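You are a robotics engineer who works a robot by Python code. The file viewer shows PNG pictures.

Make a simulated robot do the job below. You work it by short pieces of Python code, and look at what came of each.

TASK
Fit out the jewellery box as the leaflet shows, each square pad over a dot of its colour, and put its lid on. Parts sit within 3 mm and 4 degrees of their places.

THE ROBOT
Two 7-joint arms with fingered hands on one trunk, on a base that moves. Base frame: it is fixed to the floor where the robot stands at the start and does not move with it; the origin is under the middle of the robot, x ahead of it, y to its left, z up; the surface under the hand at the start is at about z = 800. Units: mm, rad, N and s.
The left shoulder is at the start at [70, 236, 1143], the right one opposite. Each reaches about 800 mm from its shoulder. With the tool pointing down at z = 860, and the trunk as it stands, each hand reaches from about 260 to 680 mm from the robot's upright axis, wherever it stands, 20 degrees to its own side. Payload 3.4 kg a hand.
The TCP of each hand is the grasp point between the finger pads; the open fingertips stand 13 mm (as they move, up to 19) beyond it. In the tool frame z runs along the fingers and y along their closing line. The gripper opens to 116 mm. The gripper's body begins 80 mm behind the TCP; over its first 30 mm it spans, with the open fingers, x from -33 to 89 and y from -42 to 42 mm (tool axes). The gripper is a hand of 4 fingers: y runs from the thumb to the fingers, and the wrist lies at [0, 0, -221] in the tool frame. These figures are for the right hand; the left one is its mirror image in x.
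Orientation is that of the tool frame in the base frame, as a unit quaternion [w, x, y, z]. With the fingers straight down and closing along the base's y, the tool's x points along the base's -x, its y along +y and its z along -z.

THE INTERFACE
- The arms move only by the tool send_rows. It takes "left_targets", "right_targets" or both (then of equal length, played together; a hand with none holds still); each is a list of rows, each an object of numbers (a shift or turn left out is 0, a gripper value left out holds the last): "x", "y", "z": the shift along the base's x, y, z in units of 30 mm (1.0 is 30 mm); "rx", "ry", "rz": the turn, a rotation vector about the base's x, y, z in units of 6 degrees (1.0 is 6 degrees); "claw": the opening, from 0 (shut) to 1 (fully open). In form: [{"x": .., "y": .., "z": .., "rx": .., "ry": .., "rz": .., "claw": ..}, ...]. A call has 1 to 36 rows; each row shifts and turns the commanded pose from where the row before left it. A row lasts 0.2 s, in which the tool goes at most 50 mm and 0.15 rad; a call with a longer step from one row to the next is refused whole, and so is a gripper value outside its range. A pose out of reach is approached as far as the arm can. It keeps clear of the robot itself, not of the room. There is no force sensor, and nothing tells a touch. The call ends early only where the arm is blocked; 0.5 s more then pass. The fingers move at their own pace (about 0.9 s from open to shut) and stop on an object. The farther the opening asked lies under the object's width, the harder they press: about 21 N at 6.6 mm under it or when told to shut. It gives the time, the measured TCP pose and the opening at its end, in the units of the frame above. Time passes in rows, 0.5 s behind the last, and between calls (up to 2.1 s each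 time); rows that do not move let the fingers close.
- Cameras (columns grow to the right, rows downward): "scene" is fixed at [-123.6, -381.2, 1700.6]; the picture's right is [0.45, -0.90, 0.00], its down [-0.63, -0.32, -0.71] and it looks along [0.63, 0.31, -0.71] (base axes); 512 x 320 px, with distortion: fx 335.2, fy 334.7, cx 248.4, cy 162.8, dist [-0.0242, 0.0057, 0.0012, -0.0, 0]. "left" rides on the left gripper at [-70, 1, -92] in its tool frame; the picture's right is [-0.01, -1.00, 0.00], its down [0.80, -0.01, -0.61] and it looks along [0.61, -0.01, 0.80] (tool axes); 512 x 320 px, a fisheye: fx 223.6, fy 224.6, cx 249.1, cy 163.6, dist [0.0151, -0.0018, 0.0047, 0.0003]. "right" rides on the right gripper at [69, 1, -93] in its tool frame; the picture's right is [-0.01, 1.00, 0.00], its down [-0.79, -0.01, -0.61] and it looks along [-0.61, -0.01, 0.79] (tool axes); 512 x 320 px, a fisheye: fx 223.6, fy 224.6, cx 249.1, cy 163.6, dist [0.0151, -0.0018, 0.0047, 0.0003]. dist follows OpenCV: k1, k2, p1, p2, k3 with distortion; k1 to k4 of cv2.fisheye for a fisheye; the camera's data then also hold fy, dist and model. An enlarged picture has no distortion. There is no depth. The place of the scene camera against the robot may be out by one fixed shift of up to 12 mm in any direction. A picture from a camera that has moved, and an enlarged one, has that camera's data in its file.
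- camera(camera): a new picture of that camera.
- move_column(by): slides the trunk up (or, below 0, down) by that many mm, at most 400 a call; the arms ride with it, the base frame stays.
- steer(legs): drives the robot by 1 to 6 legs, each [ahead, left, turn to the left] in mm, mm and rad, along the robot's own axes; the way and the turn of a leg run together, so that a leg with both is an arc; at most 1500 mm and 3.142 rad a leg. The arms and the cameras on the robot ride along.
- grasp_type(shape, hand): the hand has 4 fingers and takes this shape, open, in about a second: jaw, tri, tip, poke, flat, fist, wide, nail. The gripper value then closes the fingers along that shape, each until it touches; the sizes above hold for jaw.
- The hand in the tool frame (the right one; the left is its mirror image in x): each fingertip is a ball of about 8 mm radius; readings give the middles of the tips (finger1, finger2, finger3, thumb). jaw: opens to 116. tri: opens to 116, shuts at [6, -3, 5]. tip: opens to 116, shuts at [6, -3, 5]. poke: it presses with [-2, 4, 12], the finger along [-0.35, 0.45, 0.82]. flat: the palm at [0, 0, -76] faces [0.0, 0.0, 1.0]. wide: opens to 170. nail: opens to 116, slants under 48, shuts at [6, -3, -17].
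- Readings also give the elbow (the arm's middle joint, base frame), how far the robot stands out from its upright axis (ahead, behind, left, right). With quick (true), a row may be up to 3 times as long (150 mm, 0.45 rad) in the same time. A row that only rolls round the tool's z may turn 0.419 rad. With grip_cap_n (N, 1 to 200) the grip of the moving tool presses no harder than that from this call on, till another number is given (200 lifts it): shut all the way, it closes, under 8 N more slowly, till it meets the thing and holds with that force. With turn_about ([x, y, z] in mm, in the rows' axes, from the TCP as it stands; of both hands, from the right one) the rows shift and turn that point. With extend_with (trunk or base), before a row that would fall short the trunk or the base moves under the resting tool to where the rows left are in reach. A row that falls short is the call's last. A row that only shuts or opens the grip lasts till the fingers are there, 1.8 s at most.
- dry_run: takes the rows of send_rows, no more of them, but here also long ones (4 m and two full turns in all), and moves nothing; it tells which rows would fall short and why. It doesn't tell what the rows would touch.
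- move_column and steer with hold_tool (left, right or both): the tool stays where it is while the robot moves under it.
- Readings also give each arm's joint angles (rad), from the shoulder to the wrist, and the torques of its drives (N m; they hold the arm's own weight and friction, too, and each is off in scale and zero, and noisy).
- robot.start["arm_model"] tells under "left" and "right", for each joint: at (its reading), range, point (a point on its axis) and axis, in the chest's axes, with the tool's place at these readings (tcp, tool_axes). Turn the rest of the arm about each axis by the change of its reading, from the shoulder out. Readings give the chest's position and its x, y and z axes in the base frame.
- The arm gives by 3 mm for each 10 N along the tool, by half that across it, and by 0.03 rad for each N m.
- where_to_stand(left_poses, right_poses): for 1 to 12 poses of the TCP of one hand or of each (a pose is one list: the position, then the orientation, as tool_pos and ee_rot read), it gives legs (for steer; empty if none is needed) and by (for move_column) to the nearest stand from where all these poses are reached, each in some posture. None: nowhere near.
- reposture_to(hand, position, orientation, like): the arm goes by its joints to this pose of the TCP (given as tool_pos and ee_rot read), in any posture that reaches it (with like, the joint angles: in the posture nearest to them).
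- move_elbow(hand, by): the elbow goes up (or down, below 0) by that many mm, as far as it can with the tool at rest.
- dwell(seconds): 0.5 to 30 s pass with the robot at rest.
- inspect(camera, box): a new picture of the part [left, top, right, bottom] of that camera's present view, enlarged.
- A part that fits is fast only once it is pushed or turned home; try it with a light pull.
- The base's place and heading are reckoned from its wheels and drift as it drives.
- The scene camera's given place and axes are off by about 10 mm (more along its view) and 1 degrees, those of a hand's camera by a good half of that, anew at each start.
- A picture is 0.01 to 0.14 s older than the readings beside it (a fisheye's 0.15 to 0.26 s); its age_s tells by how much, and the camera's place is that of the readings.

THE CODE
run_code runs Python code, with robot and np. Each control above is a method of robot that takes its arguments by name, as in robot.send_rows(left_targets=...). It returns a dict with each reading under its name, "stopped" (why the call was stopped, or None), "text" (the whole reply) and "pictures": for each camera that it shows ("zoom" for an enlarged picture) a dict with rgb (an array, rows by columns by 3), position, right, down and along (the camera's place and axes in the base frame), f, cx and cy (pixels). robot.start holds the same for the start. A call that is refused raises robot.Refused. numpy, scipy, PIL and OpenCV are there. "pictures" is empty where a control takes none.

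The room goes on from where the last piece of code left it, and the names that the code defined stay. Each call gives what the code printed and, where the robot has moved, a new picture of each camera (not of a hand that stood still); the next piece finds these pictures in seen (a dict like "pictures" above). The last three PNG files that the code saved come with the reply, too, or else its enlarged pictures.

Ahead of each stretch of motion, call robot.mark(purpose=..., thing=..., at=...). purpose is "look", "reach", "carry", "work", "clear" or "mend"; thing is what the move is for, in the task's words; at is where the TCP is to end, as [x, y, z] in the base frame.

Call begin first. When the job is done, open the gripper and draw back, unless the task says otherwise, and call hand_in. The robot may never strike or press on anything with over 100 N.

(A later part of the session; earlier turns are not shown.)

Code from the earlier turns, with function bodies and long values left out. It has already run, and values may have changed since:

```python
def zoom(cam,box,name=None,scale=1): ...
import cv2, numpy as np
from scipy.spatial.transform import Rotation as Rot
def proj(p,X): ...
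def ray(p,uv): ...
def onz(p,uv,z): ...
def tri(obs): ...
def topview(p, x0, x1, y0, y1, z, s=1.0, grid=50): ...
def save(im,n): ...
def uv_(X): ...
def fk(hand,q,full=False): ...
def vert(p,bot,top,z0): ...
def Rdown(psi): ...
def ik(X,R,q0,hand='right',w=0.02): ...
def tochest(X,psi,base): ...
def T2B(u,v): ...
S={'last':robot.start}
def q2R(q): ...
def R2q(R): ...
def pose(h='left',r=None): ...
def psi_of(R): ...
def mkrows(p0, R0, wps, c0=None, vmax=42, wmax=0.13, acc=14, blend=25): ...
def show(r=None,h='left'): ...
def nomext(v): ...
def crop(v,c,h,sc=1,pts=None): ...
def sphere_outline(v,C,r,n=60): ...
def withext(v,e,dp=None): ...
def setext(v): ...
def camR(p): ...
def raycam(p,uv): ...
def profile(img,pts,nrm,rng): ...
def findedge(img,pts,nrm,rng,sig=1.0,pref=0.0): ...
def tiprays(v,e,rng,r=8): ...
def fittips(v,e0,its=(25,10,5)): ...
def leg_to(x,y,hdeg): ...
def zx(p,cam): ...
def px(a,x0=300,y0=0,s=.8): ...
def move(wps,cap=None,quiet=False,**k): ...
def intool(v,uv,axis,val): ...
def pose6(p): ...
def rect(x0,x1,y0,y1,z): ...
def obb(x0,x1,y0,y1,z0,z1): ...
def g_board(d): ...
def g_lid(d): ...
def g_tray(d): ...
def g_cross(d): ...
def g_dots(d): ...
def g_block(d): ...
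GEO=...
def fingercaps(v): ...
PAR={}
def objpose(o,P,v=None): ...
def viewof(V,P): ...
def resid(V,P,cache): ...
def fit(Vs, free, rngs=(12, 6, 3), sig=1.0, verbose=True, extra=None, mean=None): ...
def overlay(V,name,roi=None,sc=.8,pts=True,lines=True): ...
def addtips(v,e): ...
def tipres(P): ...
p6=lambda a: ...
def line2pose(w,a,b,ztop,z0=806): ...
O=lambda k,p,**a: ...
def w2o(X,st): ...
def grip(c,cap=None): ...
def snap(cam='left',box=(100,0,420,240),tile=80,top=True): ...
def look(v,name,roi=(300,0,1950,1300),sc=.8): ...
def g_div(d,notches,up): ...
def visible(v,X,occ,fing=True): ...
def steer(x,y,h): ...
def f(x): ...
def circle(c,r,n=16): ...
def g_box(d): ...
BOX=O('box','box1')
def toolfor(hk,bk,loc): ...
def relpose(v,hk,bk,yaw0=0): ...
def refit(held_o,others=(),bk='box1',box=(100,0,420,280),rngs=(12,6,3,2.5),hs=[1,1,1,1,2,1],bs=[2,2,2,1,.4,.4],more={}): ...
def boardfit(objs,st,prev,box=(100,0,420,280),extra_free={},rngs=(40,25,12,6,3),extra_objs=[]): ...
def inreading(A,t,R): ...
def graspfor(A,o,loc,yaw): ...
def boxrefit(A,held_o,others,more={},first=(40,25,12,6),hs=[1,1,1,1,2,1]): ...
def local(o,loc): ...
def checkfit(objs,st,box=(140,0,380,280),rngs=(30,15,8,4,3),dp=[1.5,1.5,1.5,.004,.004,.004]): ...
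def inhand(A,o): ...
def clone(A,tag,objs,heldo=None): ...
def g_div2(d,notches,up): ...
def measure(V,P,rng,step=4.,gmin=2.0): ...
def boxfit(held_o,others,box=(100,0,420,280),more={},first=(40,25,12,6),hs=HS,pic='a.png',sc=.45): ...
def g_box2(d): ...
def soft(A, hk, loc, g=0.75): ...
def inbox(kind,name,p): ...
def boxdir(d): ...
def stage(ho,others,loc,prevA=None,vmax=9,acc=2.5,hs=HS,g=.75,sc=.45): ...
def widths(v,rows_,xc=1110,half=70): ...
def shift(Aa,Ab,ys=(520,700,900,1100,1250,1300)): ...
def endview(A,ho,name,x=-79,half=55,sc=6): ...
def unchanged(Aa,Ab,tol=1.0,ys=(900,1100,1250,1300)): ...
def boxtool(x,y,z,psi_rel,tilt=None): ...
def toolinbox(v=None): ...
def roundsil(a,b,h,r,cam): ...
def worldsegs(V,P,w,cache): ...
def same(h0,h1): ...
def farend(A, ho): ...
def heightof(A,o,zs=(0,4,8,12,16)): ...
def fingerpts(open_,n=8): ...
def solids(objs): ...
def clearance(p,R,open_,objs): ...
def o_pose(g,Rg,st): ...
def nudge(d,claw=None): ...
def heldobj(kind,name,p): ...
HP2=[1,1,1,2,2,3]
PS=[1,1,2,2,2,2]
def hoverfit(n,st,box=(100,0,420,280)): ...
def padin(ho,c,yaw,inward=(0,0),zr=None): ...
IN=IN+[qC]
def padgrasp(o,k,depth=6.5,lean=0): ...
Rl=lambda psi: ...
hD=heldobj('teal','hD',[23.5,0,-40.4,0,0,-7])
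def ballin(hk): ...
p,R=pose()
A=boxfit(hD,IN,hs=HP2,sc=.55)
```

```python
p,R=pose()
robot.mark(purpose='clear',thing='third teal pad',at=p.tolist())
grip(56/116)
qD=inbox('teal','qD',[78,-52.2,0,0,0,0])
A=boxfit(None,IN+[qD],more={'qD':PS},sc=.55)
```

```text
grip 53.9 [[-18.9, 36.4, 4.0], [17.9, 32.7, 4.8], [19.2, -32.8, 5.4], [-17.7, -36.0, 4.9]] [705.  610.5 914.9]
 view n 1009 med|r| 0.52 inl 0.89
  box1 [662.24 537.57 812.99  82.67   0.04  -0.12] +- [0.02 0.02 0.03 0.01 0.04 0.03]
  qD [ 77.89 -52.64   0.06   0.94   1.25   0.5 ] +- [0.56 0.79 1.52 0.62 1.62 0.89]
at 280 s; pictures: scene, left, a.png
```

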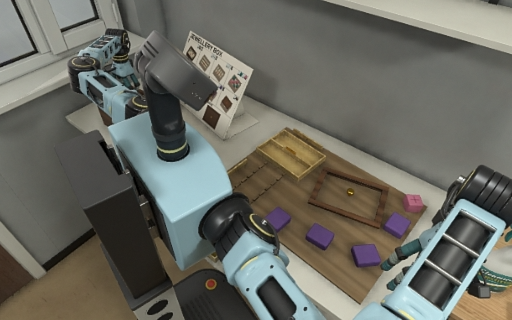

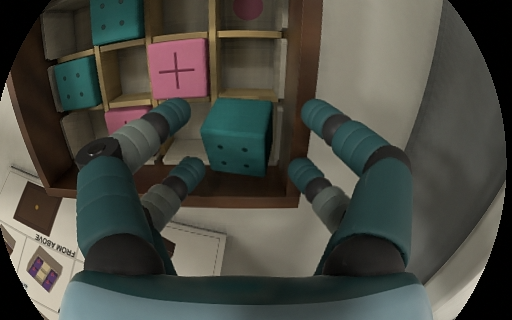

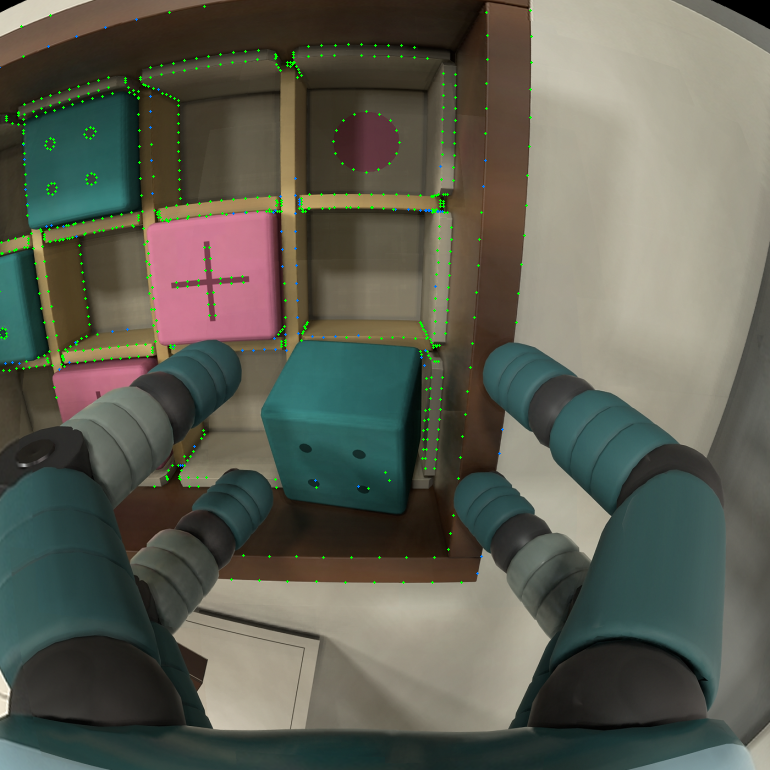

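```python
v=A['v'];look(v,'b.png',roi=(850,550,1350,1000),sc=2)
dots=px([[305,447.5],[359,454],[364,489],[314,483]],450,0,.55)
tb,Rb=pose6(PAR['box1'])
def padres(q,dots,v):
    t,R=pose6(q);X=np.array([[-8.74,8.74,41],[8.74,8.74,41],[8.74,-8.74,41],[-8.74,-8.74,41]])@R.T+t
    return (proj(v,X@Rb.T+tb)-dots).ravel()
from scipy.optimize import least_squares as LSQ
r=LSQ(lambda q:padres(q,dots,v),[72,-50,32,0,15,0]);print(r.x,r.fun)
PAR['qD']=r.x.copy();A=dict(v=v,objs=[BOX]+IN+[qD]);Aq=dict(v=v,objs=[qD])
fit([Aq],{'qD':[4,4,6,6,6,6]},rngs=(30,20,12,6,4));overlay(Aq,'a.png',roi=(850,550,1350,1000),sc=2)
```

```text
[ 78.35 -42.81  31.54   0.64  20.19 -13.8 ] [-0.04  0.44  0.07 -0.41 -0.07  0.43  0.03 -0.45]
 view n 84 med|r| 0.20 inl 0.99
  qD [ 77.89 -43.84  29.7    0.11  20.14 -13.28] +- [0.07 0.12 0.19 0.17 0.2  0.15]
at 280 s; pictures: b.png, a.png
```

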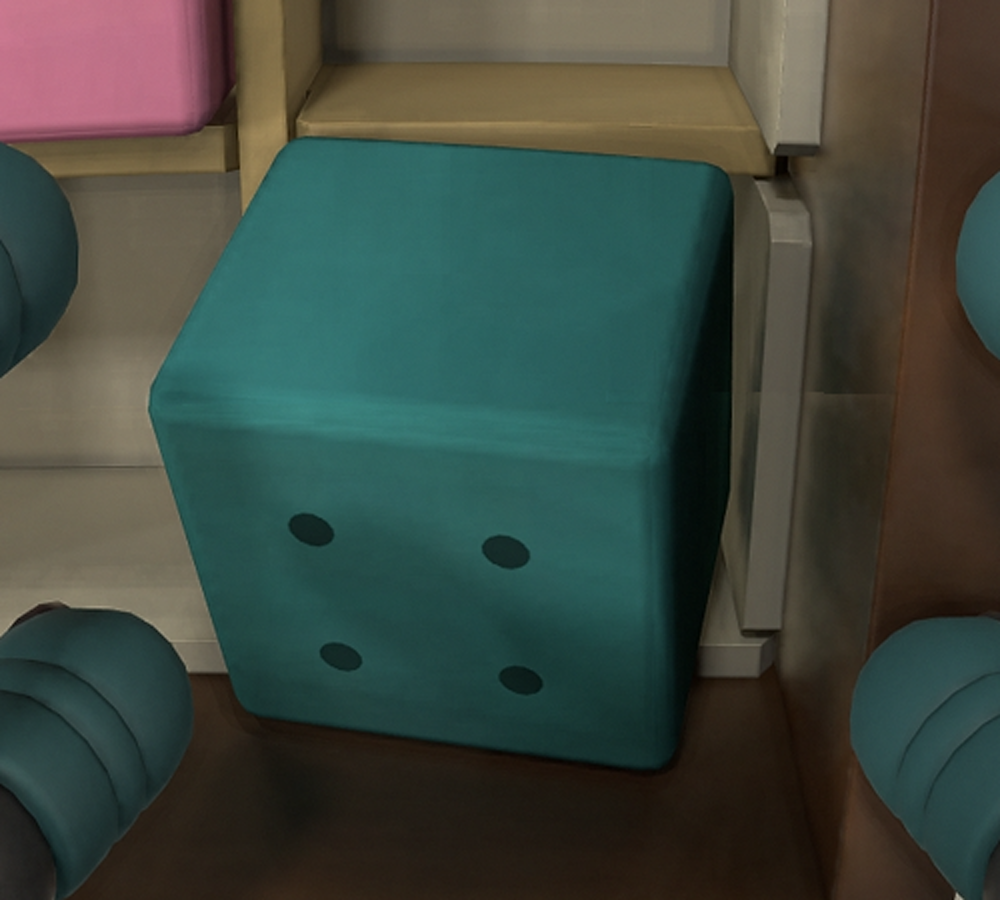

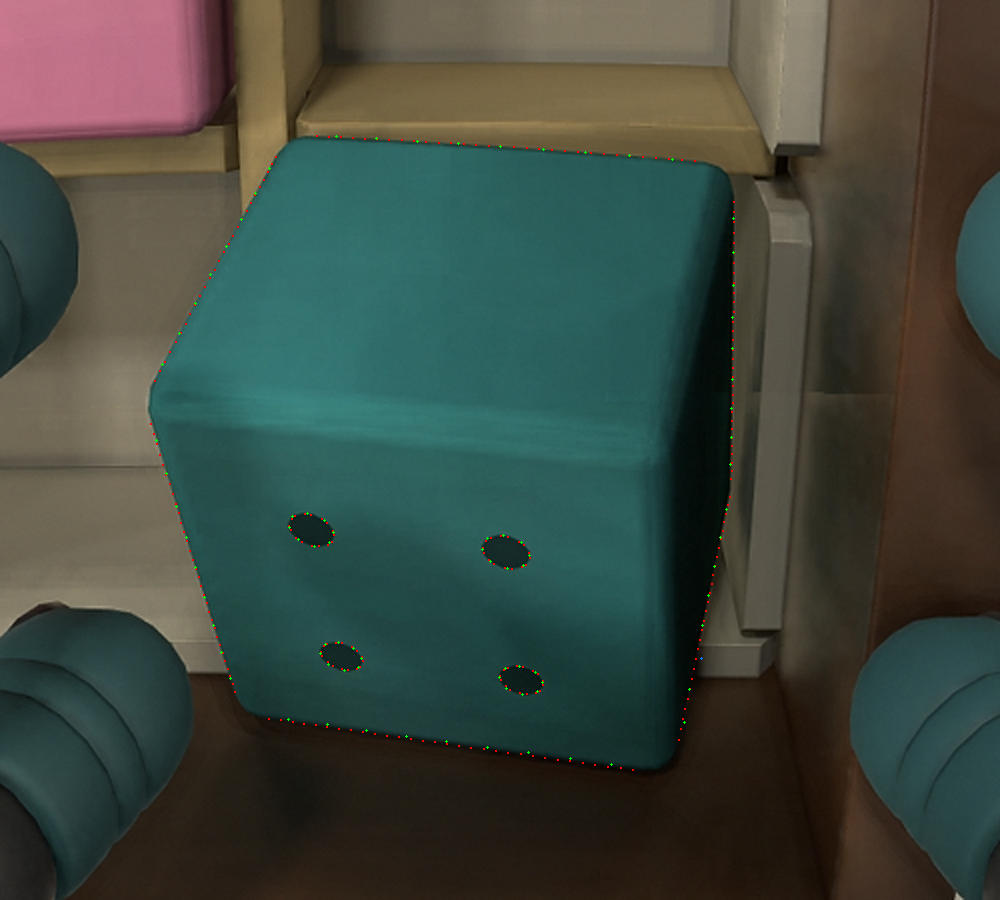

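```python
r=robot.camera(camera='left');print([k for k in r.keys()]);print(r.get('left_fingertips'),r.get('left_grip_width'))
print(toolinbox(),S['last']['left_joint angles'])
```

```text
['stopped', 'text', 'taken', 'pictures']
None None
[ 78.   -33.03 101.77 270.22   0.19   5.72] [1.29, 1.927, -1.473, 1.091, -1.461, 1.553, 1.07]
at 280 s; pictures: none, as the robot has not moved
```

```python
def seetips(v,guess=None,pic=None):
    w=withext(v,PAR['ext_left']);out=[];Qs=[]
    for tp in (v['tips'] if guess is None else guess):
        tp=np.array(tp,float);t0=tp.copy()
        for rng in (25,10,5):
            C=v['tp']+v['tR']@tp;o=sphere_outline(w,C,8,72);c=proj(w,C)[0];ax=proj(w,C+v['tR'][:,2]*5)[0]-c;ax/=np.linalg.norm(ax)
            n=(o-c)/np.linalg.norm(o-c,axis=1)[:,None];inn=proj(w,C-v['tR'][:,1]*np.sign(tp[1])*3)[0]-c;inn/=np.linalg.norm(inn)
            k=(n@ax>0.0)&(n@inn>-0.45);q,g=findedge(v['rgb'],o[k],n[k],rng);q=q[g>3];d=ray(w,q)
            f=lambda x:np.r_[(np.linalg.norm(np.cross(v['tp']+v['tR']@x-w['position'],d),axis=1)-8)/.2,(x[2]-4.6)/.15,(x[0]-t0[0])/2]
            tp=LSQ(f,tp,loss='cauchy').x
        out.append(tp)
    return np.array(out)
print(seetips(v,[[-19,36,4.6],[19,35,4.6],[19,-35,4.6],[-19,-36,4.6]]))
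def boxsolids(skip=()):
    L=[('box',np.zeros(3),np.eye(3),c,h,0) for c,h in GEO['box'](PAR['box'])[1]]
    for o in IN:
        if o['pose'] in skip: continue
        t,R=pose6(PAR[o['pose']]);k=o['kind']
        if k in('pink','teal'): L.append((o['pose'],t,R,np.array([0,0,20.5]),np.array([22.7,22.7,20.5])-3,3))
        else: L+=[(o['pose'],t,R,c,h,0) for c,h in GEO[k](PAR[k])[1]]
    return L
def padsolid(n,p): t,R=pose6(p);return [(n,t,R,np.array([0,0,20.5]),np.array([22.7,22.7,20.5])-3,3)]
def bclear(p,R,open_,L,lim=8):
    F=fingerpts(open_,12);X=F[:,:3]@R.T+p;out={}
    fn=['near-','near+','far-','far+'];m=len(F)//4
    for n,t,Ro,c,h,r in L:
        q=np.abs((X-t)@Ro-c)-h;d=np.linalg.norm(np.maximum(q,0),axis=1)+np.minimum(q.max(1),0)-r-F[:,3]
        for i in range(4):
            dd=d[i*m:(i+1)*m];k=(fn[i],n)
            if dd.min()<min(lim,out.get(k,(99,))[0]): out[k]=(round(float(dd.min()),1),int(dd.argmin()))
    return out
Rx=lambda a:Rot.from_euler('x',a,degrees=True).as_matrix();Ry=lambda a:Rot.from_euler('y',a,degrees=True).as_matrix();Rz=lambda a:Rot.from_euler('z',a,degrees=True).as_matrix()
def edgegrasp(pp,yc,beta,gam,lean,open_):
    # pad frame: +x side is the wall side; tool x = -y of the pad
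    t,R=pose6(pp);Rl=Ry(-gam)@Rx(lean)@Rdown(270)
    B=np.array([19.7+11*np.cos(np.radians(beta)),yc,38+11*np.sin(np.radians(beta))]);s=np.sign(Rl[0,1])
    return t+R@(B-Rl@np.array([19,s*(open_/2+8),4.6])),R@Rl,t+R@B
L=boxsolids()+padsolid('pad',PAR['qD'])
for yc,beta,gam,lean in [(2,30,13,-2),(2,30,13,0),(2,30,10,0),(2,32,13,-5)]:
    p,R,B=edgegrasp(PAR['qD'],yc,beta,gam,lean,50);print(yc,beta,gam,lean,'tcp',p,'ball',B,'z',R[:,2]);print('  ',bclear(p,R,50,L))
```

```text
[[-18.85  36.39   4.61]
 [ 18.61  32.43   4.6 ]
 [ 18.87 -32.88   4.6 ]
 [-18.57 -35.91   4.61]]
2 30 13 -2 tcp [ 63.89 -37.75  72.37] ball [ 96.82 -56.9   76.83] z [ 0.43  0.3  -0.85]
   {('far+', 'box'): (0.4, 15), ('near-', 'box'): (3.4, 0), ('far-', 'box'): (0.2, 2), ('far-', 'pad'): (0.0, 0), ('far+', 'pad'): (4.4, 0)}
2 30 13 0 tcp [ 63.61 -38.11  72.88] ball [ 96.82 -56.9   76.83] z [ 0.43  0.34 -0.84]
   {('far+', 'box'): (-1.5, 15), ('near-', 'box'): (4.2, 0), ('far-', 'box'): (0.2, 2), ('far-', 'pad'): (0.0, 0), ('far+', 'pad'): (4.4, 0)}
2 30 10 0 tcp [ 63.13 -38.71  74.45] ball [ 96.82 -56.9   76.83] z [ 0.38  0.34 -0.86]
   {('far+', 'box'): (-1.2, 13), ('near-', 'box'): (4.2, 0), ('far-', 'box'): (-0.3, 2), ('far-', 'pad'): (0.0, 0), ('far+', 'pad'): (5.1, 0)}
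2 32 13 -5 tcp [ 64.04 -37.36  71.85] ball [ 96.56 -57.01  77.08] z [ 0.43  0.25 -0.86]
   {('far+', 'box'): (3.3, 14), ('near-', 'box'): (2.6, 0), ('far-', 'box'): (0.5, 2), ('far-', 'pad'): (0.0, 0), ('far+', 'pad'): (4.6, 0)}
at 280 s; pictures: none, as the robot has not moved
```

```python
A=boxfit(None,IN+[qD],more={'qD':[2,2,2,3,3,3]},sc=.55);v=A['v']
print(seetips(v,[[-19,36,4.6],[19,35,4.6],[19,-35,4.6],[-19,-36,4.6]]))
```

```text
view n 1072 med|r| 0.49 inl 0.89
  box1 [662.25 537.57 813.    82.67   0.02  -0.12] +- [0.02 0.02 0.03 0.01 0.04 0.03]
  qD [ 77.88 -43.85  29.67   0.1   20.15 -13.27] +- [0.07 0.13 0.2  0.16 0.2  0.15]
[[-18.86  36.4    4.61]
 [ 18.61  32.43   4.6 ]
 [ 18.87 -32.88   4.6 ]
 [-18.57 -35.91   4.61]]
at 280 s; pictures: a.png
```

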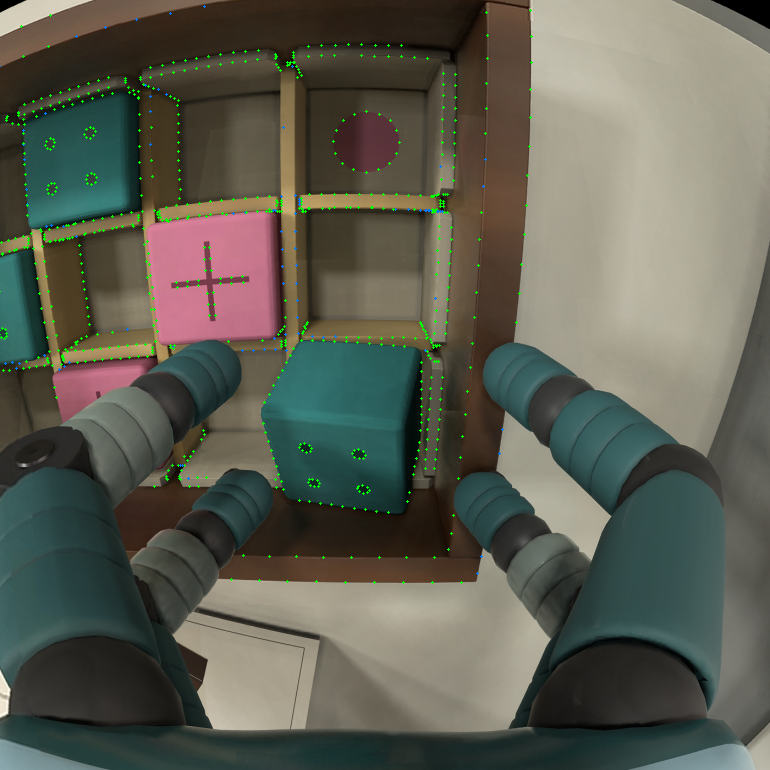

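```python
from scipy.spatial.transform import Slerp
def b2w(p,R):
    t,Rb=pose6(PAR['box1']);return t+Rb@p,Rb@R
def w2b(p,R):
    t,Rb=pose6(PAR['box1']);return Rb.T@(p-t),Rb.T@R
def pathclear(P,opens,L,n=8):
    best={}
    for (p0,R0),(p1,R1),o0,o1 in zip(P[:-1],P[1:],opens[:-1],opens[1:]):
        sl=Slerp([0,1],Rot.from_matrix([R0,R1]))
        for s in np.linspace(0,1,n):
            for k,d in bclear(p0+s*(p1-p0),sl(s).as_matrix(),np.array(o0)+s*(np.array(o1)-o0),L).items():
                if d[0]<best.get(k,(99,))[0]: best[k]=d
    return best
L=boxsolids()+padsolid('pad',PAR['qD'])
GP=(3,32,13,-5)
pg,Rg,B=edgegrasp(PAR['qD'],*GP,50);print(bclear(pg,Rg,50,L))
p0,R0=w2b(*pose());pre=pg+[-3,2,14]
print(pathclear([(p0,R0),(pg+[0,4,30],Rg),(pre,Rg)],[56,50,50],L))
print(pathclear([(pre,Rg),(pg,Rg)],[50,50],L))
for pit,z0 in [(-13,32),(-16,33),(-18,33),(-20,34)]:
    s,c=np.sin(np.radians(-pit)),np.cos(np.radians(pit));x0=100.6-3-19.7*c+3*s
    pp=[x0,-52.2,z0,0,0,pit];p,R,B=edgegrasp(pp,*GP,45.7)
    print(pit,z0,'x0',round(x0,1),'inner low',round(z0-19.7*s+3*c-3,1),'inner x',round(x0-19.7*c-3*s-3,1),'outer z',round(z0+19.7*s+3*c,1),B,bclear(p,R,[40,45.7],boxsolids()),'\n    open',bclear(p,R,53,boxsolids()))
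pw,Rw=b2w(pg,Rg);rows=mkrows(*pose(),[(pw,Rw)]);print(robot.dry_run(left_targets=rows)['text'][:400])
```

```text
{('far+', 'box'): (4.2, 14), ('near-', 'box'): (2.7, 0), ('far-', 'box'): (0.6, 2), ('far-', 'pad'): (0.0, 0), ('far+', 'pad'): (4.6, 0)}
{('near-', 'box'): (5.2, 0), ('far-', 'box'): (1.4, 0), ('far+', 'pad'): (4.4, 0)}
{('far-', 'box'): (0.6, 2), ('far+', 'pad'): (4.4, 0), ('far-', 'pad'): (0.0, 0), ('far+', 'box'): (4.2, 14), ('near-', 'box'): (2.7, 0)}
-13 32 x0 79.1 inner low 27.5 inner x 56.2 outer z 39.4 [ 97.5  -49.2   81.24] {('near-', 'box'): (0.1, 2), ('far-', 'box'): (-0.4, 1), ('near+', 'qB'): (3.2, 0)} 
    open {('near-', 'box'): (-4.9, 1), ('far-', 'box'): (-3.3, 0), ('near+', 'qB'): (0.4, 0)}
-16 33 x0 79.5 inner low 27.5 inner x 56.7 outer z 41.3 [ 95.31 -49.2   83.13] {('near-', 'box'): (2.6, 2), ('far-', 'box'): (2.1, 1), ('near+', 'qB'): (2.4, 0)} 
    open {('near-', 'box'): (-2.7, 0), ('far-', 'box'): (-1.0, 0), ('near+', 'qB'): (-0.7, 0)}
-18 33 x0 79.8 inner low 26.8 inner x 57.1 outer z 41.9 [ 93.86 -49.2   83.65] {('near-', 'box'): (4.3, 1), ('far-', 'box'): (3.6, 0), ('near+', 'qB'): (1.2, 0)} 
    open {('near-', 'box'): (-1.2, 0), ('far-', 'box'): (0.5, 0), ('near+', 'qB'): (-2.1, 0)}
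-20 34 x0 80.1 inner low 27.1 inner x 57.6 outer z 43.6 [ 92.4  -49.2   85.11] {('near-', 'box'): (5.7, 0), ('far-', 'box'): (5.1, 0), ('near+', 'qB'): (1.0, 0)} 
    open {('near-', 'box'): (0.2, 0), ('far-', 'box'): (2.1, 0), ('near+', 'qB'): (-2.5, 0)}
every row is in reach
left fingertips at the last pose, as now bent (base frame): [[681.0, 570.0, 869.0], [718.0, 568.0, 860.0], [731.0, 629.0, 890.0], [696.0, 633.0, 900.0]]
at 280 s; pictures: scene
```

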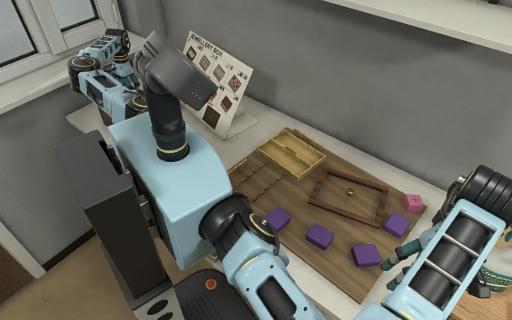

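```python
GP=(3,32,13,-4)
pg,Rg,B=edgegrasp(PAR['qD'],*GP,50)
robot.mark(purpose='mend',thing='third teal pad',at=b2w(pg,Rg)[0].tolist())
move([(*b2w(pg+[0,4,32],Rg),50/116),(*b2w(pg+[-4,2,15],Rg),50/116)],vmax=14,acc=4,wmax=.1,blend=4,quiet=True)
A=boxfit(None,IN+[qD],more={'qD':[2,2,2,3,3,3]},sc=.55);v=A['v']
T=seetips(v);print(T)
pb,Rb_=w2b(v['tp'],v['tR']);print('balls in box',T@Rb_.T+pb,'want',B,'rot err',np.degrees(Rot.from_matrix(Rb_@Rg.T).as_rotvec()))
```

```text
rows 9 err [-0.    1.5  -1.23] [-0.16  0.15 -0.17]
 view n 831 med|r| 0.42 inl 0.89
  box1 [662.9  538.26 810.82  82.71   0.01  -0.01] +- [0.02 0.02 0.03 0.01 0.04 0.03]
  qD [ 77.38 -42.91  29.81  -2.8   22.05 -10.03] +- [0.18 0.4  0.53 0.55 1.39 0.85]
[[-18.71  33.67   4.61]
 [ 18.48  33.43   4.6 ]
 [ 18.57 -33.35   4.6 ]
 [-18.56 -34.02   4.61]]
balls in box [[ 31.17 -12.    75.3 ]
 [ 33.12 -47.7   65.06]
 [ 93.24 -53.16  93.62]
 [ 92.1  -17.58 104.23]] want [ 96.47 -56.1   77.38] rot err [ 0.14  0.06 -0.21]
at 282 s; pictures: scene, left, a.png
```

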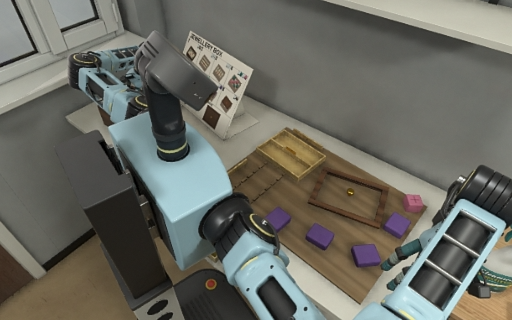

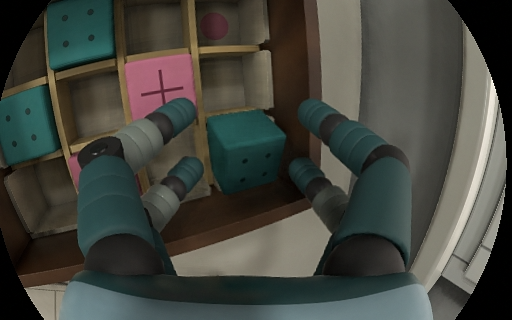

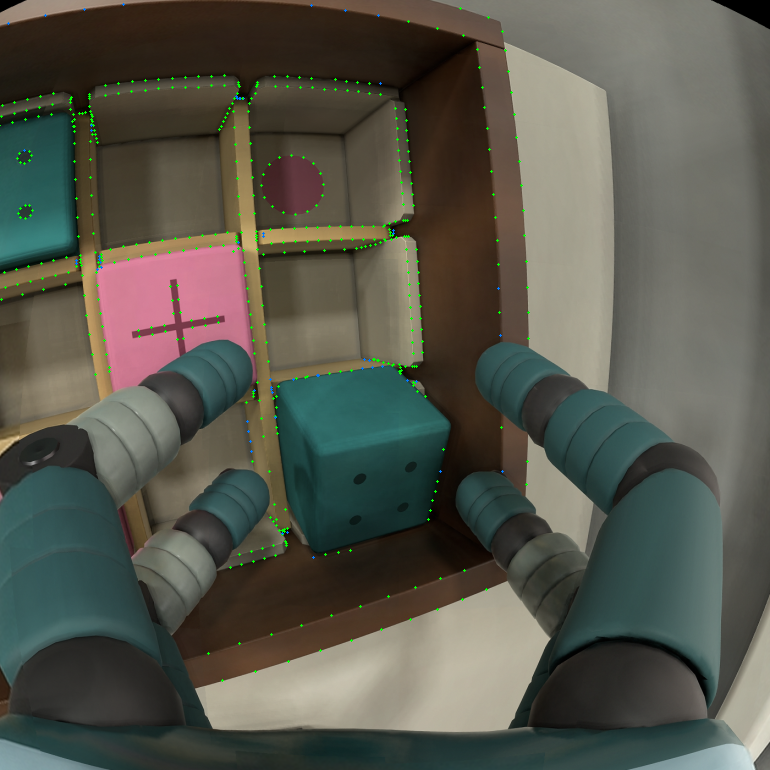

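```python
dots=px([[359.5,478.5],[411,467],[402.5,507.5],[355.5,520]],450,0,.55);tb,Rb=pose6(PAR['box1'])
r=LSQ(lambda q:padres(q,dots,v),PAR['qD']);print(r.x,r.fun)
PAR['qD']=r.x.copy();Aq=dict(v=v,objs=[qD])
fit([Aq],{'qD':[4,4,6,6,6,6]},rngs=(20,12,6,4));overlay(Aq,'a.png',roi=(850,570,1400,1070),sc=1.8)
A=boxfit(None,IN+[qD],more={'qD':[2,2,2,3,3,3]},pic=None)
```

```text
[ 77.92 -43.5   24.05  -0.38  21.52  -0.27] [ 0.48  0.08 -0.48 -0.05  0.58  0.01 -0.58 -0.05]
 view n 80 med|r| 0.29 inl 0.90
  qD [ 77.37 -42.72  24.14   0.04  22.44   0.25] +- [0.11 0.1  0.17 0.17 0.18 0.19]
 view n 905 med|r| 0.38 inl 0.89
  box1 [662.89 538.25 810.81  82.7    0.01  -0.02] +- [0.02 0.02 0.03 0.01 0.04 0.03]
  qD [ 77.3  -42.73  24.31   0.06  22.29   0.27] +- [0.12 0.1  0.17 0.16 0.18 0.19]
at 282 s; pictures: a.png
```

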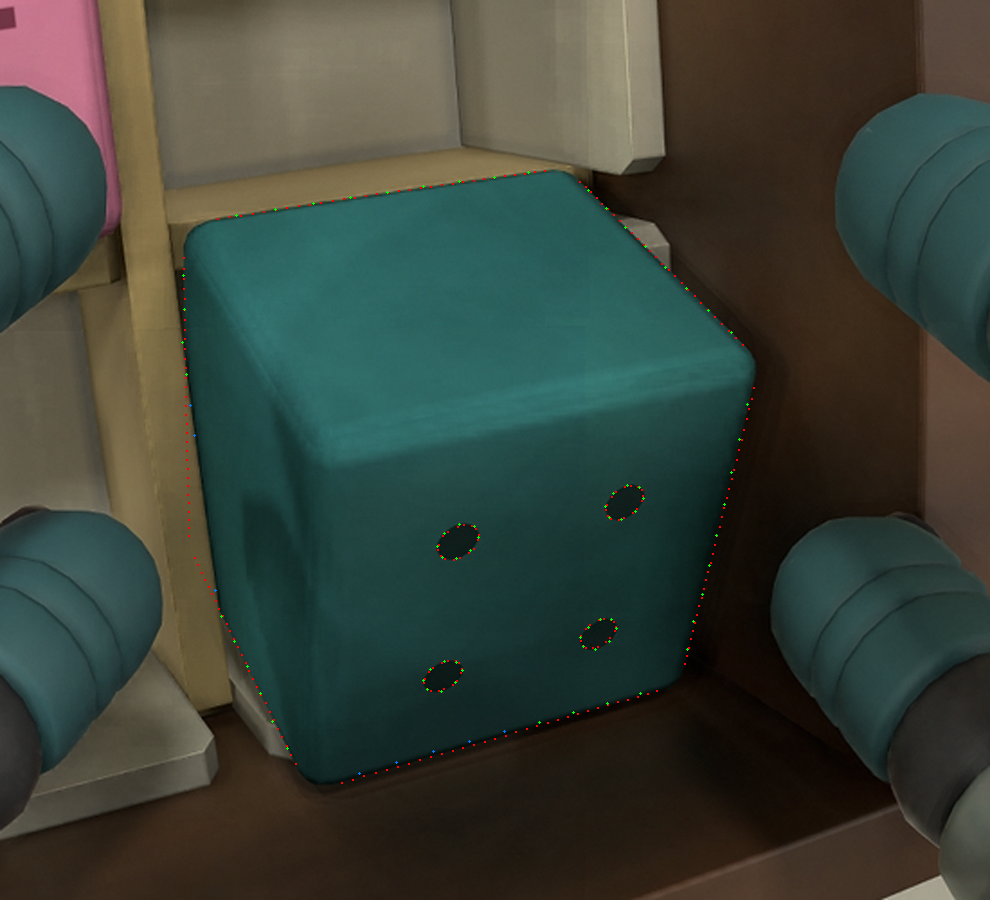

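```python
def sharp(n,p): t,R=pose6(p);return [(n,t,R,np.array([0,0,20.5]),np.array([22.7,22.7,20.5]),0)]
L=boxsolids()+sharp('pad',PAR['qD'])
Rp=Ry(-22)@Rx(20)@Rdown(270);OP=108
s=np.sign(Rp[0,1]);tipI=np.array([18.6,-s*(OP/2+8),4.6]);print(s,tipI)
tcpfor=lambda ball,R=Rp,tip=tipI:np.array(ball,float)-R@tip
for b in ([42,-43.3,43],[46.6,-43.3,39.3],[48.1,-43.3,39.3],[48.1,-42.6,55],[48.1,-49,43]):
    print(b,tcpfor(b),bclear(tcpfor(b),Rp,OP,L))
p0,R0=w2b(*pose())
print(pathclear([(p0,R0),(tcpfor([36,-45,58]),Rp),(tcpfor([42,-43.3,43]),Rp)],[50,OP,OP],L))
pw,Rw=b2w(tcpfor([46,-43,39]),Rp);print(robot.dry_run(left_targets=mkrows(*pose(),[(pw,Rw)]))['text'][:200])
look(v,'a.png',sc=.2)
```

```text
-1.0 [18.6 62.   4.6]
[42, -43.3, 43] [ 95.48 -27.4   76.13] {('far+', 'box'): (6.9, 13), ('far+', 'SDa'): (7.0, 0), ('near+', 'qB'): (5.7, 0), ('far+', 'pad'): (4.7, 0)}
[46.6, -43.3, 39.3] [100.08 -27.4   72.43] {('far+', 'box'): (5.7, 14), ('far+', 'SDa'): (1.7, 0), ('near+', 'qB'): (2.0, 0), ('far+', 'pad'): (0.1, 0)}
[48.1, -43.3, 39.3] [101.58 -27.4   72.43] {('far+', 'box'): (5.7, 14), ('far+', 'SDa'): (1.4, 0), ('near+', 'qB'): (2.0, 0), ('far+', 'pad'): (-1.4, 0)}
[48.1, -42.6, 55] [101.58 -26.7   88.13] {('far+', 'pad'): (-1.4, 0)}
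[48.1, -49, 43] [101.58 -33.1   76.13] {('far+', 'box'): (1.5, 12), ('far+', 'SDa'): (5.0, 0), ('near+', 'qB'): (5.7, 0), ('far+', 'pad'): (-1.4, 0)}
{('far-', 'box'): (2.0, 0), ('far+', 'pad'): (4.7, 0), ('far+', 'box'): (6.9, 13), ('near+', 'qB'): (5.7, 0), ('far+', 'SDa'): (7.0, 0)}
every row is in reach
left fingertips at the last pose, as now bent (base frame): [[680.0, 605.0, 873.0], [716.0, 606.0, 860.0], [723.0, 666.0, 885.0], [688.0, 667.0, 897.0]]
at 282 s; pictures: scene, a.png
```

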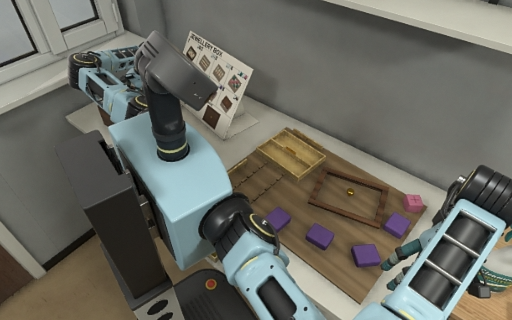

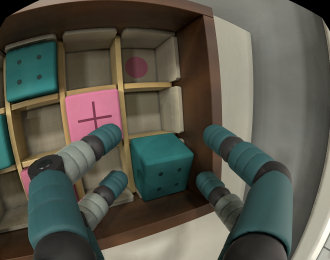

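```python
robot.mark(purpose='mend',thing='third teal pad',at=b2w(tcpfor([49,-41,39.5]),Rp)[0].tolist())
move([(*b2w(tcpfor([34,-44,68]),Rp),OP/116),(*b2w(tcpfor([41,-41,43]),Rp),OP/116)],vmax=10,acc=4,blend=3,quiet=True)
def obs(pic='a.png'):
    global A,v,T
    A=boxfit(None,IN+[qD],more={'qD':[2,3,4,3,4,3]},sc=.55,pic=pic);v=A['v']
    T=seetips(v);pb,Rb_=w2b(v['tp'],v['tR']);print('read',v['tips'].tolist());print('tips',T.tolist() if 0 else np.round(T,1).tolist());B=T@Rb_.T+pb;print('balls',np.round(B,1).tolist())
    t,R=pose6(PAR['qD']);print('far inner ball in pad',R.T@(B[1]-t),'nominal ball',pb+Rb_@tipI)
obs()
```

```text
rows 8 err [-0.2  -0.45  1.13] [ 0.18 -0.07  0.13]
 view n 867 med|r| 0.55 inl 0.86
  box1 [661.86 538.91 811.7   82.65  -0.15  -0.06] +- [0.02 0.02 0.03 0.01 0.03 0.03]
  qD [ 77.43 -42.69  24.43   0.04  22.34   0.07] +- [0.18 0.11 0.21 0.17 0.18 0.26]
read [[-19.0, 63.5, 5.4], [19.1, 61.3, 5.4], [18.8, -61.9, 4.7], [-18.3, -62.7, 5.6]]
tips [[-19.1, 62.8, 4.6], [18.3, 61.8, 4.6], [18.5, -62.1, 4.6], [-18.7, -62.8, 4.6]]
balls [[34.5, -6.8, 54.7], [40.3, -41.9, 43.1], [155.2, -41.9, 89.7], [150.9, -6.9, 101.8]]
far inner ball in pad [-37.12   7.8   16.91] nominal ball [ 40.21 -42.2   42.93]
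at 284 s; pictures: scene, left, a.png
```

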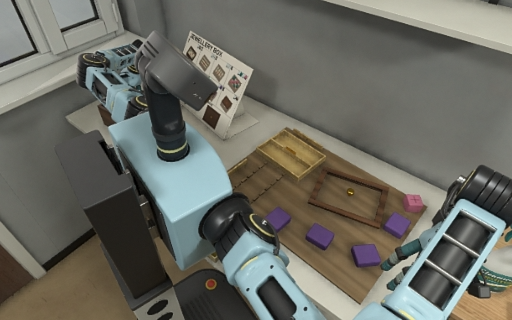

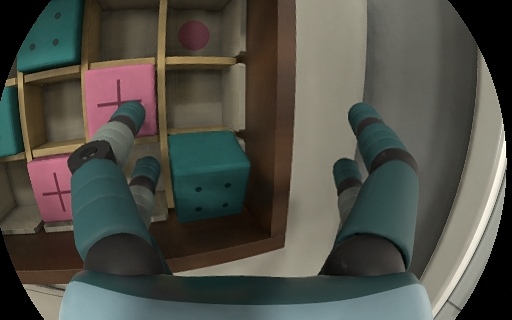

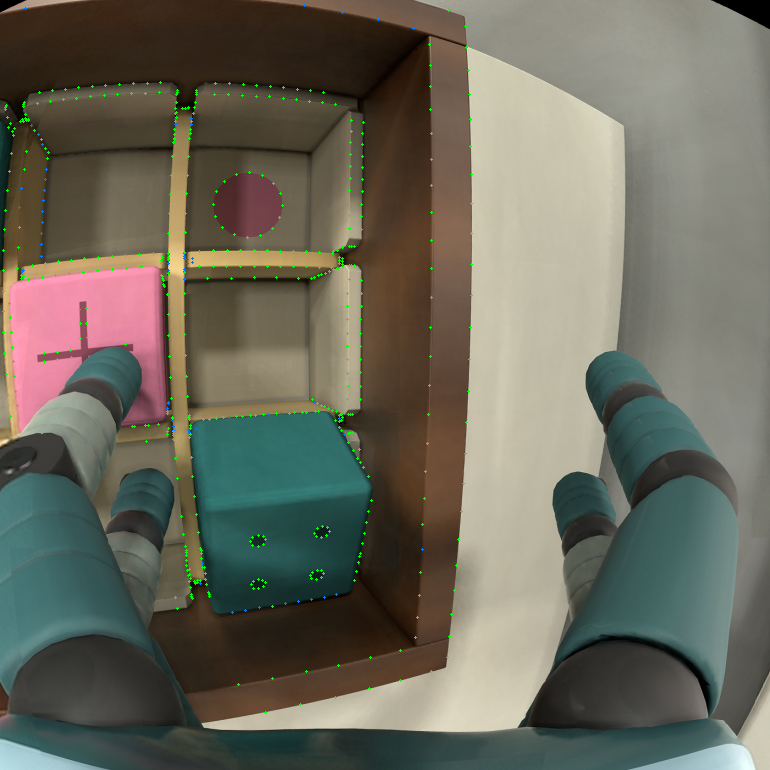

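```python
def bmove(ds,R=None,vmax=3,acc=1.2,blend=.5,claw=None):
    p,R0=pose();move([(p+boxdir(d),R0 if R is None else R,claw) for d in ds],vmax=vmax,acc=acc,blend=blend,quiet=True)
bmove([[4.5,.6,-3.2],[8.6,.6,-3.3]])
obs()
```

```text
rows 5 err [-0.21 -0.61 -0.5 ] [-0.24  0.03 -0.07]
 view n 731 med|r| 0.62 inl 0.87
  box1 [662.13 538.66 812.66  82.55  -0.16  -0.06] +- [0.02 0.02 0.03 0.01 0.04 0.03]
  qD [ 77.28 -42.34  25.56  -0.03  21.52  -0.22] +- [0.18 0.11 0.18 0.24 0.23 0.32]
read [[-18.9, 63.2, 3.7], [19.1, 61.3, 5.4], [18.8, -61.9, 4.7], [-18.3, -62.7, 5.6]]
tips [[-18.8, 63.2, 4.6], [18.3, 62.2, 4.6], [18.5, -62.1, 4.6], [-18.7, -62.8, 4.6]]
balls [[42.3, -5.9, 49.9], [48.1, -40.7, 38.4], [163.5, -40.6, 84.7], [159.2, -5.7, 96.8]]
far inner ball in pad [-29.12   6.26  11.47] nominal ball [ 48.31 -41.02  38.38]
at 285 s; pictures: scene, left, a.png
```

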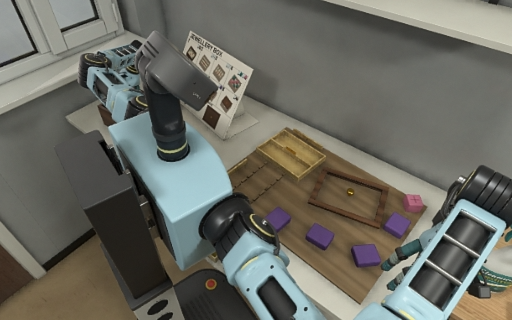

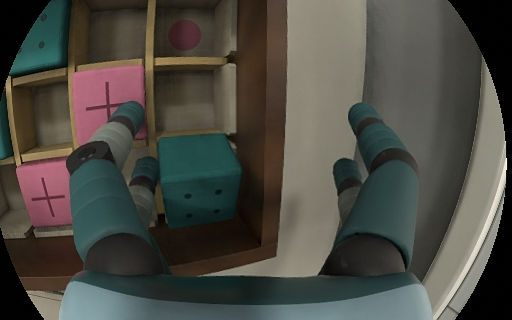

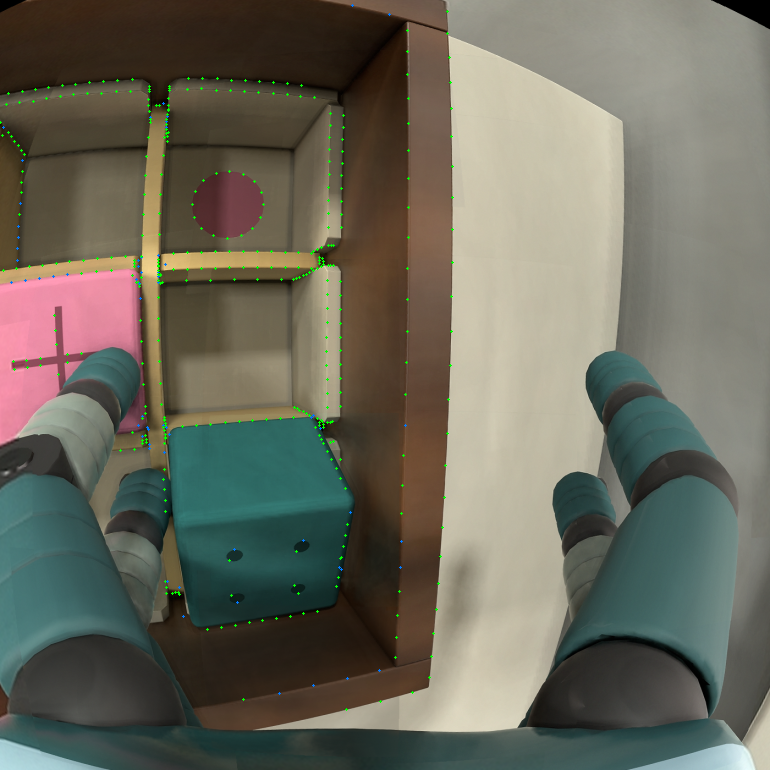

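```python
def finddots(v,q,rad=45):
    # dark blobs near the predicted dots
    tb,Rb=pose6(PAR['box1']);t,R=pose6(q);X=(np.array([[-8.74,8.74,41],[8.74,8.74,41],[8.74,-8.74,41],[-8.74,-8.74,41]])@R.T+t)@Rb.T+tb
    uv=proj(v,X);g_=v['rgb'][...,1].astype(np.float32);d=cv2.GaussianBlur(g_,(0,0),22)/(cv2.GaussianBlur(g_,(0,0),5)+1)
    best=None
    for dx in range(-rad,rad+1,2):
        for dy in range(-rad,rad+1,2):
            u=np.round(uv+[dx,dy]).astype(int);s=np.minimum(d[u[:,1],u[:,0]],1.5).sum()
            if best is None or s>best[0]: best=(s,u)
    out=[]
    for u in best[1]:
        w=d[u[1]-14:u[1]+15,u[0]-14:u[0]+15];i,j=np.unravel_index(w.argmax(),w.shape);out.append([u[0]-14+j,u[1]-14+i])
    return np.array(out,float)
def obs(pic='a.png',guess=None,new=True,rad=45):
    global A,v,T,tb,Rb
    if guess is not None: PAR['qD']=np.array(guess,float)
    if new: A=boxfit(None,IN+[dict(qD,occ=True)],pic=None)
    v=A['v'];tb,Rb=pose6(PAR['box1']);q0=PAR['qD'].copy();dots=finddots(v,q0,rad)
    PAR['qD']=LSQ(lambda q:np.r_[padres(q,dots,v),(q-q0)/[4,4,4,4,4,4]],q0).x
    Aq=dict(v=v,objs=[dict(BOX,occ=True)]+[dict(o,occ=True) for o in IN]+[qD]);fit([Aq],{'qD':[3,3,3,4,4,4]},rngs=(14,8,5,3))
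    A=dict(v=v,objs=[BOX]+IN+[qD]);fit([A],{'box1':[1,1,1,.5,.3,.3],'qD':[2,2,2,3,3,3]},rngs=(4,3));overlay(A,pic,roi=(450,200,1650,1400),sc=.65,lines=False)
    T=seetips(v);pb,Rb_=w2b(v['tp'],v['tR']);print('read',v['tips'].tolist());print('tips',np.round(T,1).tolist());B=T@Rb_.T+pb;print('balls',np.round(B,1).tolist())
    t,R=pose6(PAR['qD']);print('far inner ball in pad',R.T@(B[1]-t),'nominal ball',pb+Rb_@tipI)
    print('pad corners y,z: inner bottom',(t+R@[0,22.7,0])[1:],'outer bottom',(t+R@[0,-22.7,0])[1:],'outer top',(t+R@[0,-22.7,41])[1:])
obs(new=False)
```

```text
view n 67 med|r| 0.39 inl 0.96
  qD [ 78.81 -42.08  24.22   0.07  23.44   0.01] +- [0.16 0.1  0.19 0.16 0.17 0.25]
 view n 774 med|r| 0.61 inl 0.86
  box1 [662.13 538.67 812.66  82.56  -0.16  -0.06] +- [0.02 0.02 0.03 0.01 0.04 0.03]
  qD [ 78.8  -42.09  24.23   0.06  23.44   0.01] +- [0.16 0.1  0.2  0.16 0.18 0.25]
read [[-18.9, 63.2, 3.7], [19.1, 61.3, 5.4], [18.8, -61.9, 4.7], [-18.3, -62.7, 5.6]]
tips [[-18.8, 63.2, 4.6], [18.3, 62.2, 4.6], [18.5, -62.1, 4.6], [-18.7, -62.8, 4.6]]
balls [[42.3, -5.9, 49.9], [48.1, -40.7, 38.4], [163.4, -40.7, 84.7], [159.2, -5.7, 96.8]]
far inner ball in pad [-30.7    6.94  12.46] nominal ball [ 48.29 -41.02  38.39]
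pad corners y,z: inner bottom [-21.26  33.25] outer bottom [-62.92  15.2 ] outer top [-79.23  52.81]
at 285 s; pictures: a.png
```

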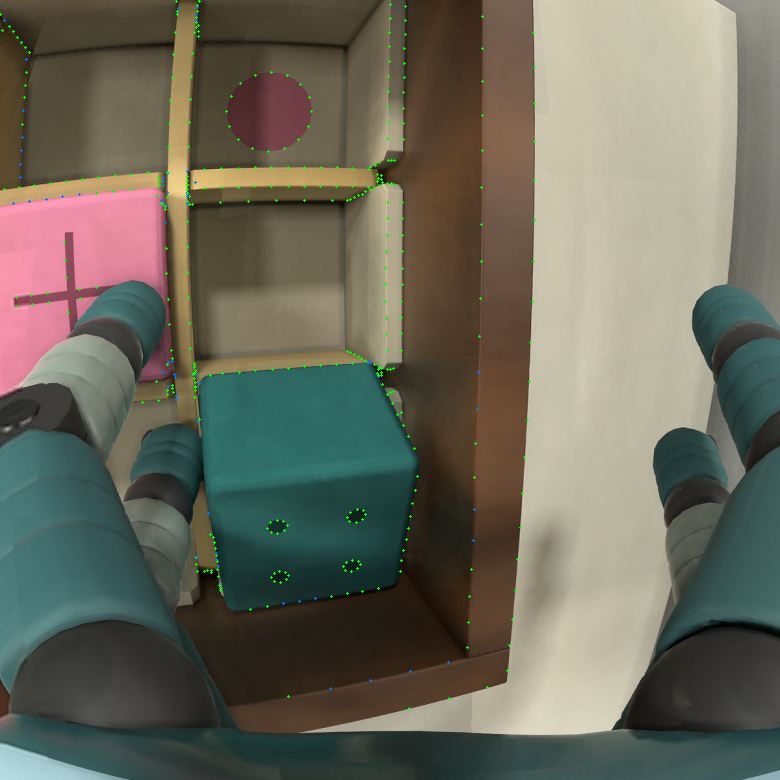

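```python
bmove([[1.2,.3,.5],[1.3,.6,6]],vmax=2.5,acc=1)
g_=PAR['qD'].copy();g_[2]+=3;obs(guess=g_)
```

```text
rows 5 err [ 2.23  0.83 -2.  ] [0.15 0.1  0.11]
 view n 700 med|r| 0.61 inl 0.89
  box1 [663.98 538.17 811.85  82.7   -0.04   0.02] +- [0.02 0.02 0.03 0.01 0.04 0.03]
 view n 67 med|r| 0.32 inl 0.97
  qD [ 77.54 -41.62  26.17   0.11  24.47   4.13] +- [0.16 0.1  0.2  0.17 0.18 0.25]
 view n 798 med|r| 0.59 inl 0.86
  box1 [663.97 538.16 811.85  82.7   -0.04   0.02] +- [0.02 0.02 0.03 0.01 0.04 0.03]
  qD [ 77.55 -41.61  26.18   0.11  24.47   4.14] +- [0.16 0.11 0.21 0.17 0.18 0.25]
read [[-19.1, 62.2, 5.3], [18.9, 62.6, 3.9], [18.8, -61.9, 4.7], [-18.3, -62.7, 5.6]]
tips [[-19.0, 62.4, 4.6], [18.8, 64.4, 4.6], [18.5, -62.1, 4.6], [-18.7, -62.8, 4.6]]
balls [[45.7, -5.4, 55.0], [48.8, -40.9, 42.2], [165.9, -40.4, 90.0], [161.6, -5.5, 102.1]]
far inner ball in pad [-29.84   6.44  12.37] nominal ball [ 50.94 -40.71  43.18]
pad corners y,z: inner bottom [-20.95  35.55] outer bottom [-62.28  16.8 ] outer top [-79.25  54.02]
at 287 s; pictures: scene, left, a.png
```

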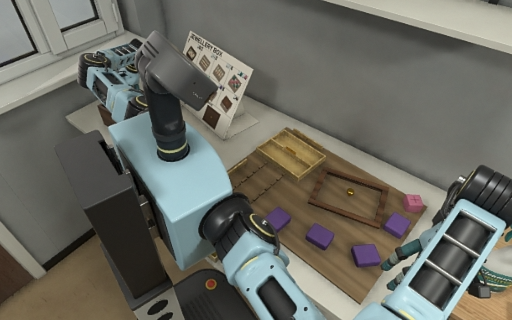

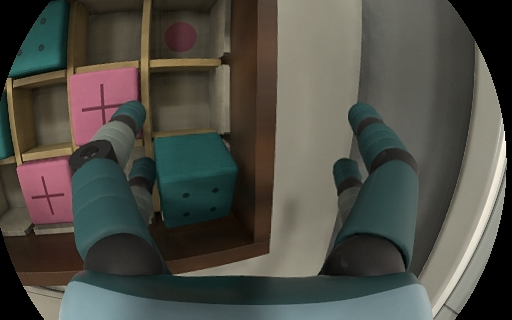

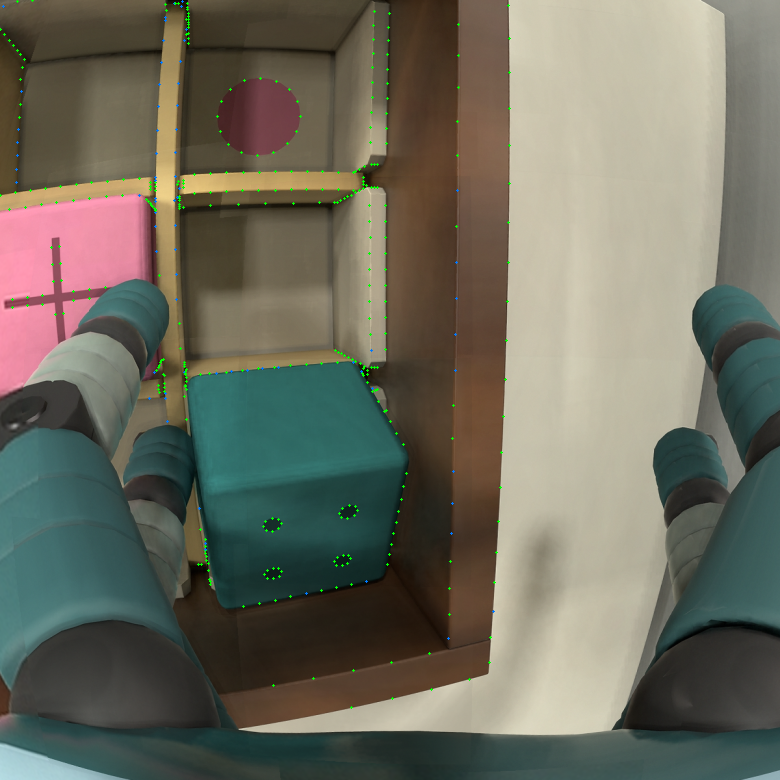

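```python
w=withext(v,PAR['ext_left']);cpos=v['tR'].T@(w['position']-v['tp'])
d=v['tR'].T@ray(w,px([[38,452]],450,0,.55))[0];F=fingerpts(51,8);K=F[15+7];print('knuckle',K,'cam',cpos)
for z in (K[2],): print('cap at z',cpos+d*(z-cpos[2])/d[2])
print('cap at y',cpos+d*(K[1]-cpos[1])/d[1])
R2=Rx(-15)@Ry(8)@Rdown(180);O2=54;tipT=np.array([-18.8,O2/2+8.3,4.6])
q=np.array([78,-42,24.2,0,23.8,0]);t,R=pose6(q);Tb=t+R@[13.5,4,49];print(Tb)
L=boxsolids()+sharp('pad',q)
print(bclear(Tb-R2@tipT,R2,O2,L))
print(bclear(np.array([87,-29,80])-R2@tipT,R2,O2,boxsolids()+sharp('pad',[73.5,-41,32.7,0,-8,0])))
p0,R0=w2b(*pose());Rm=Slerp([0,1],Rot.from_matrix([R0,R2]))(.15).as_matrix()
WP=[(p0+[-7,0,0],R0),(p0+[-10,0,50],R0),(Tb+[0,0,35]-R2@tipT,R2),(Tb+[0,0,7]-R2@tipT,R2)]
print(pathclear(WP,[108,108,54,54],L,12));print([w_[0] for w_ in WP])
print(robot.dry_run(left_targets=mkrows(*pose(),[b2w(*w_) for w_ in WP]))['text'][:100]);look(v,'a.png',sc=.15)
```

```text
knuckle [-19.    52.79 -38.36  11.2 ] cam [-64.62  -0.8  -98.32]
cap at z [-25.43  55.39 -38.36]
cap at y [-27.25  52.79 -41.14]
[ 91.5  -58.11  70.65]
{('near+', 'box'): (1.6, 5), ('near+', 'pad'): (0.2, 0), ('far+', 'pad'): (4.4, 0)}
{('near-', 'box'): (5.9, 0), ('near+', 'pad'): (-0.4, 0), ('far+', 'pad'): (4.9, 0)}
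{('far+', 'SDa'): (6.3, 0), ('near+', 'qB'): (5.9, 0), ('far+', 'pad'): (3.3, 0), ('near+', 'box'): (3.3, 3), ('near+', 'pad'): (6.6, 0)}
[array([ 97.3 , -24.72,  76.47]), array([ 94.3 , -24.72, 126.47]), array([ 73.52, -90.35, 121.71]), array([ 73.52, -90.35,  93.71])]
every row is in reach
left fingertips at the last pose, as now bent (base frame): [[707.0, 625.0, 88
at 287 s; pictures: scene, a.png
```

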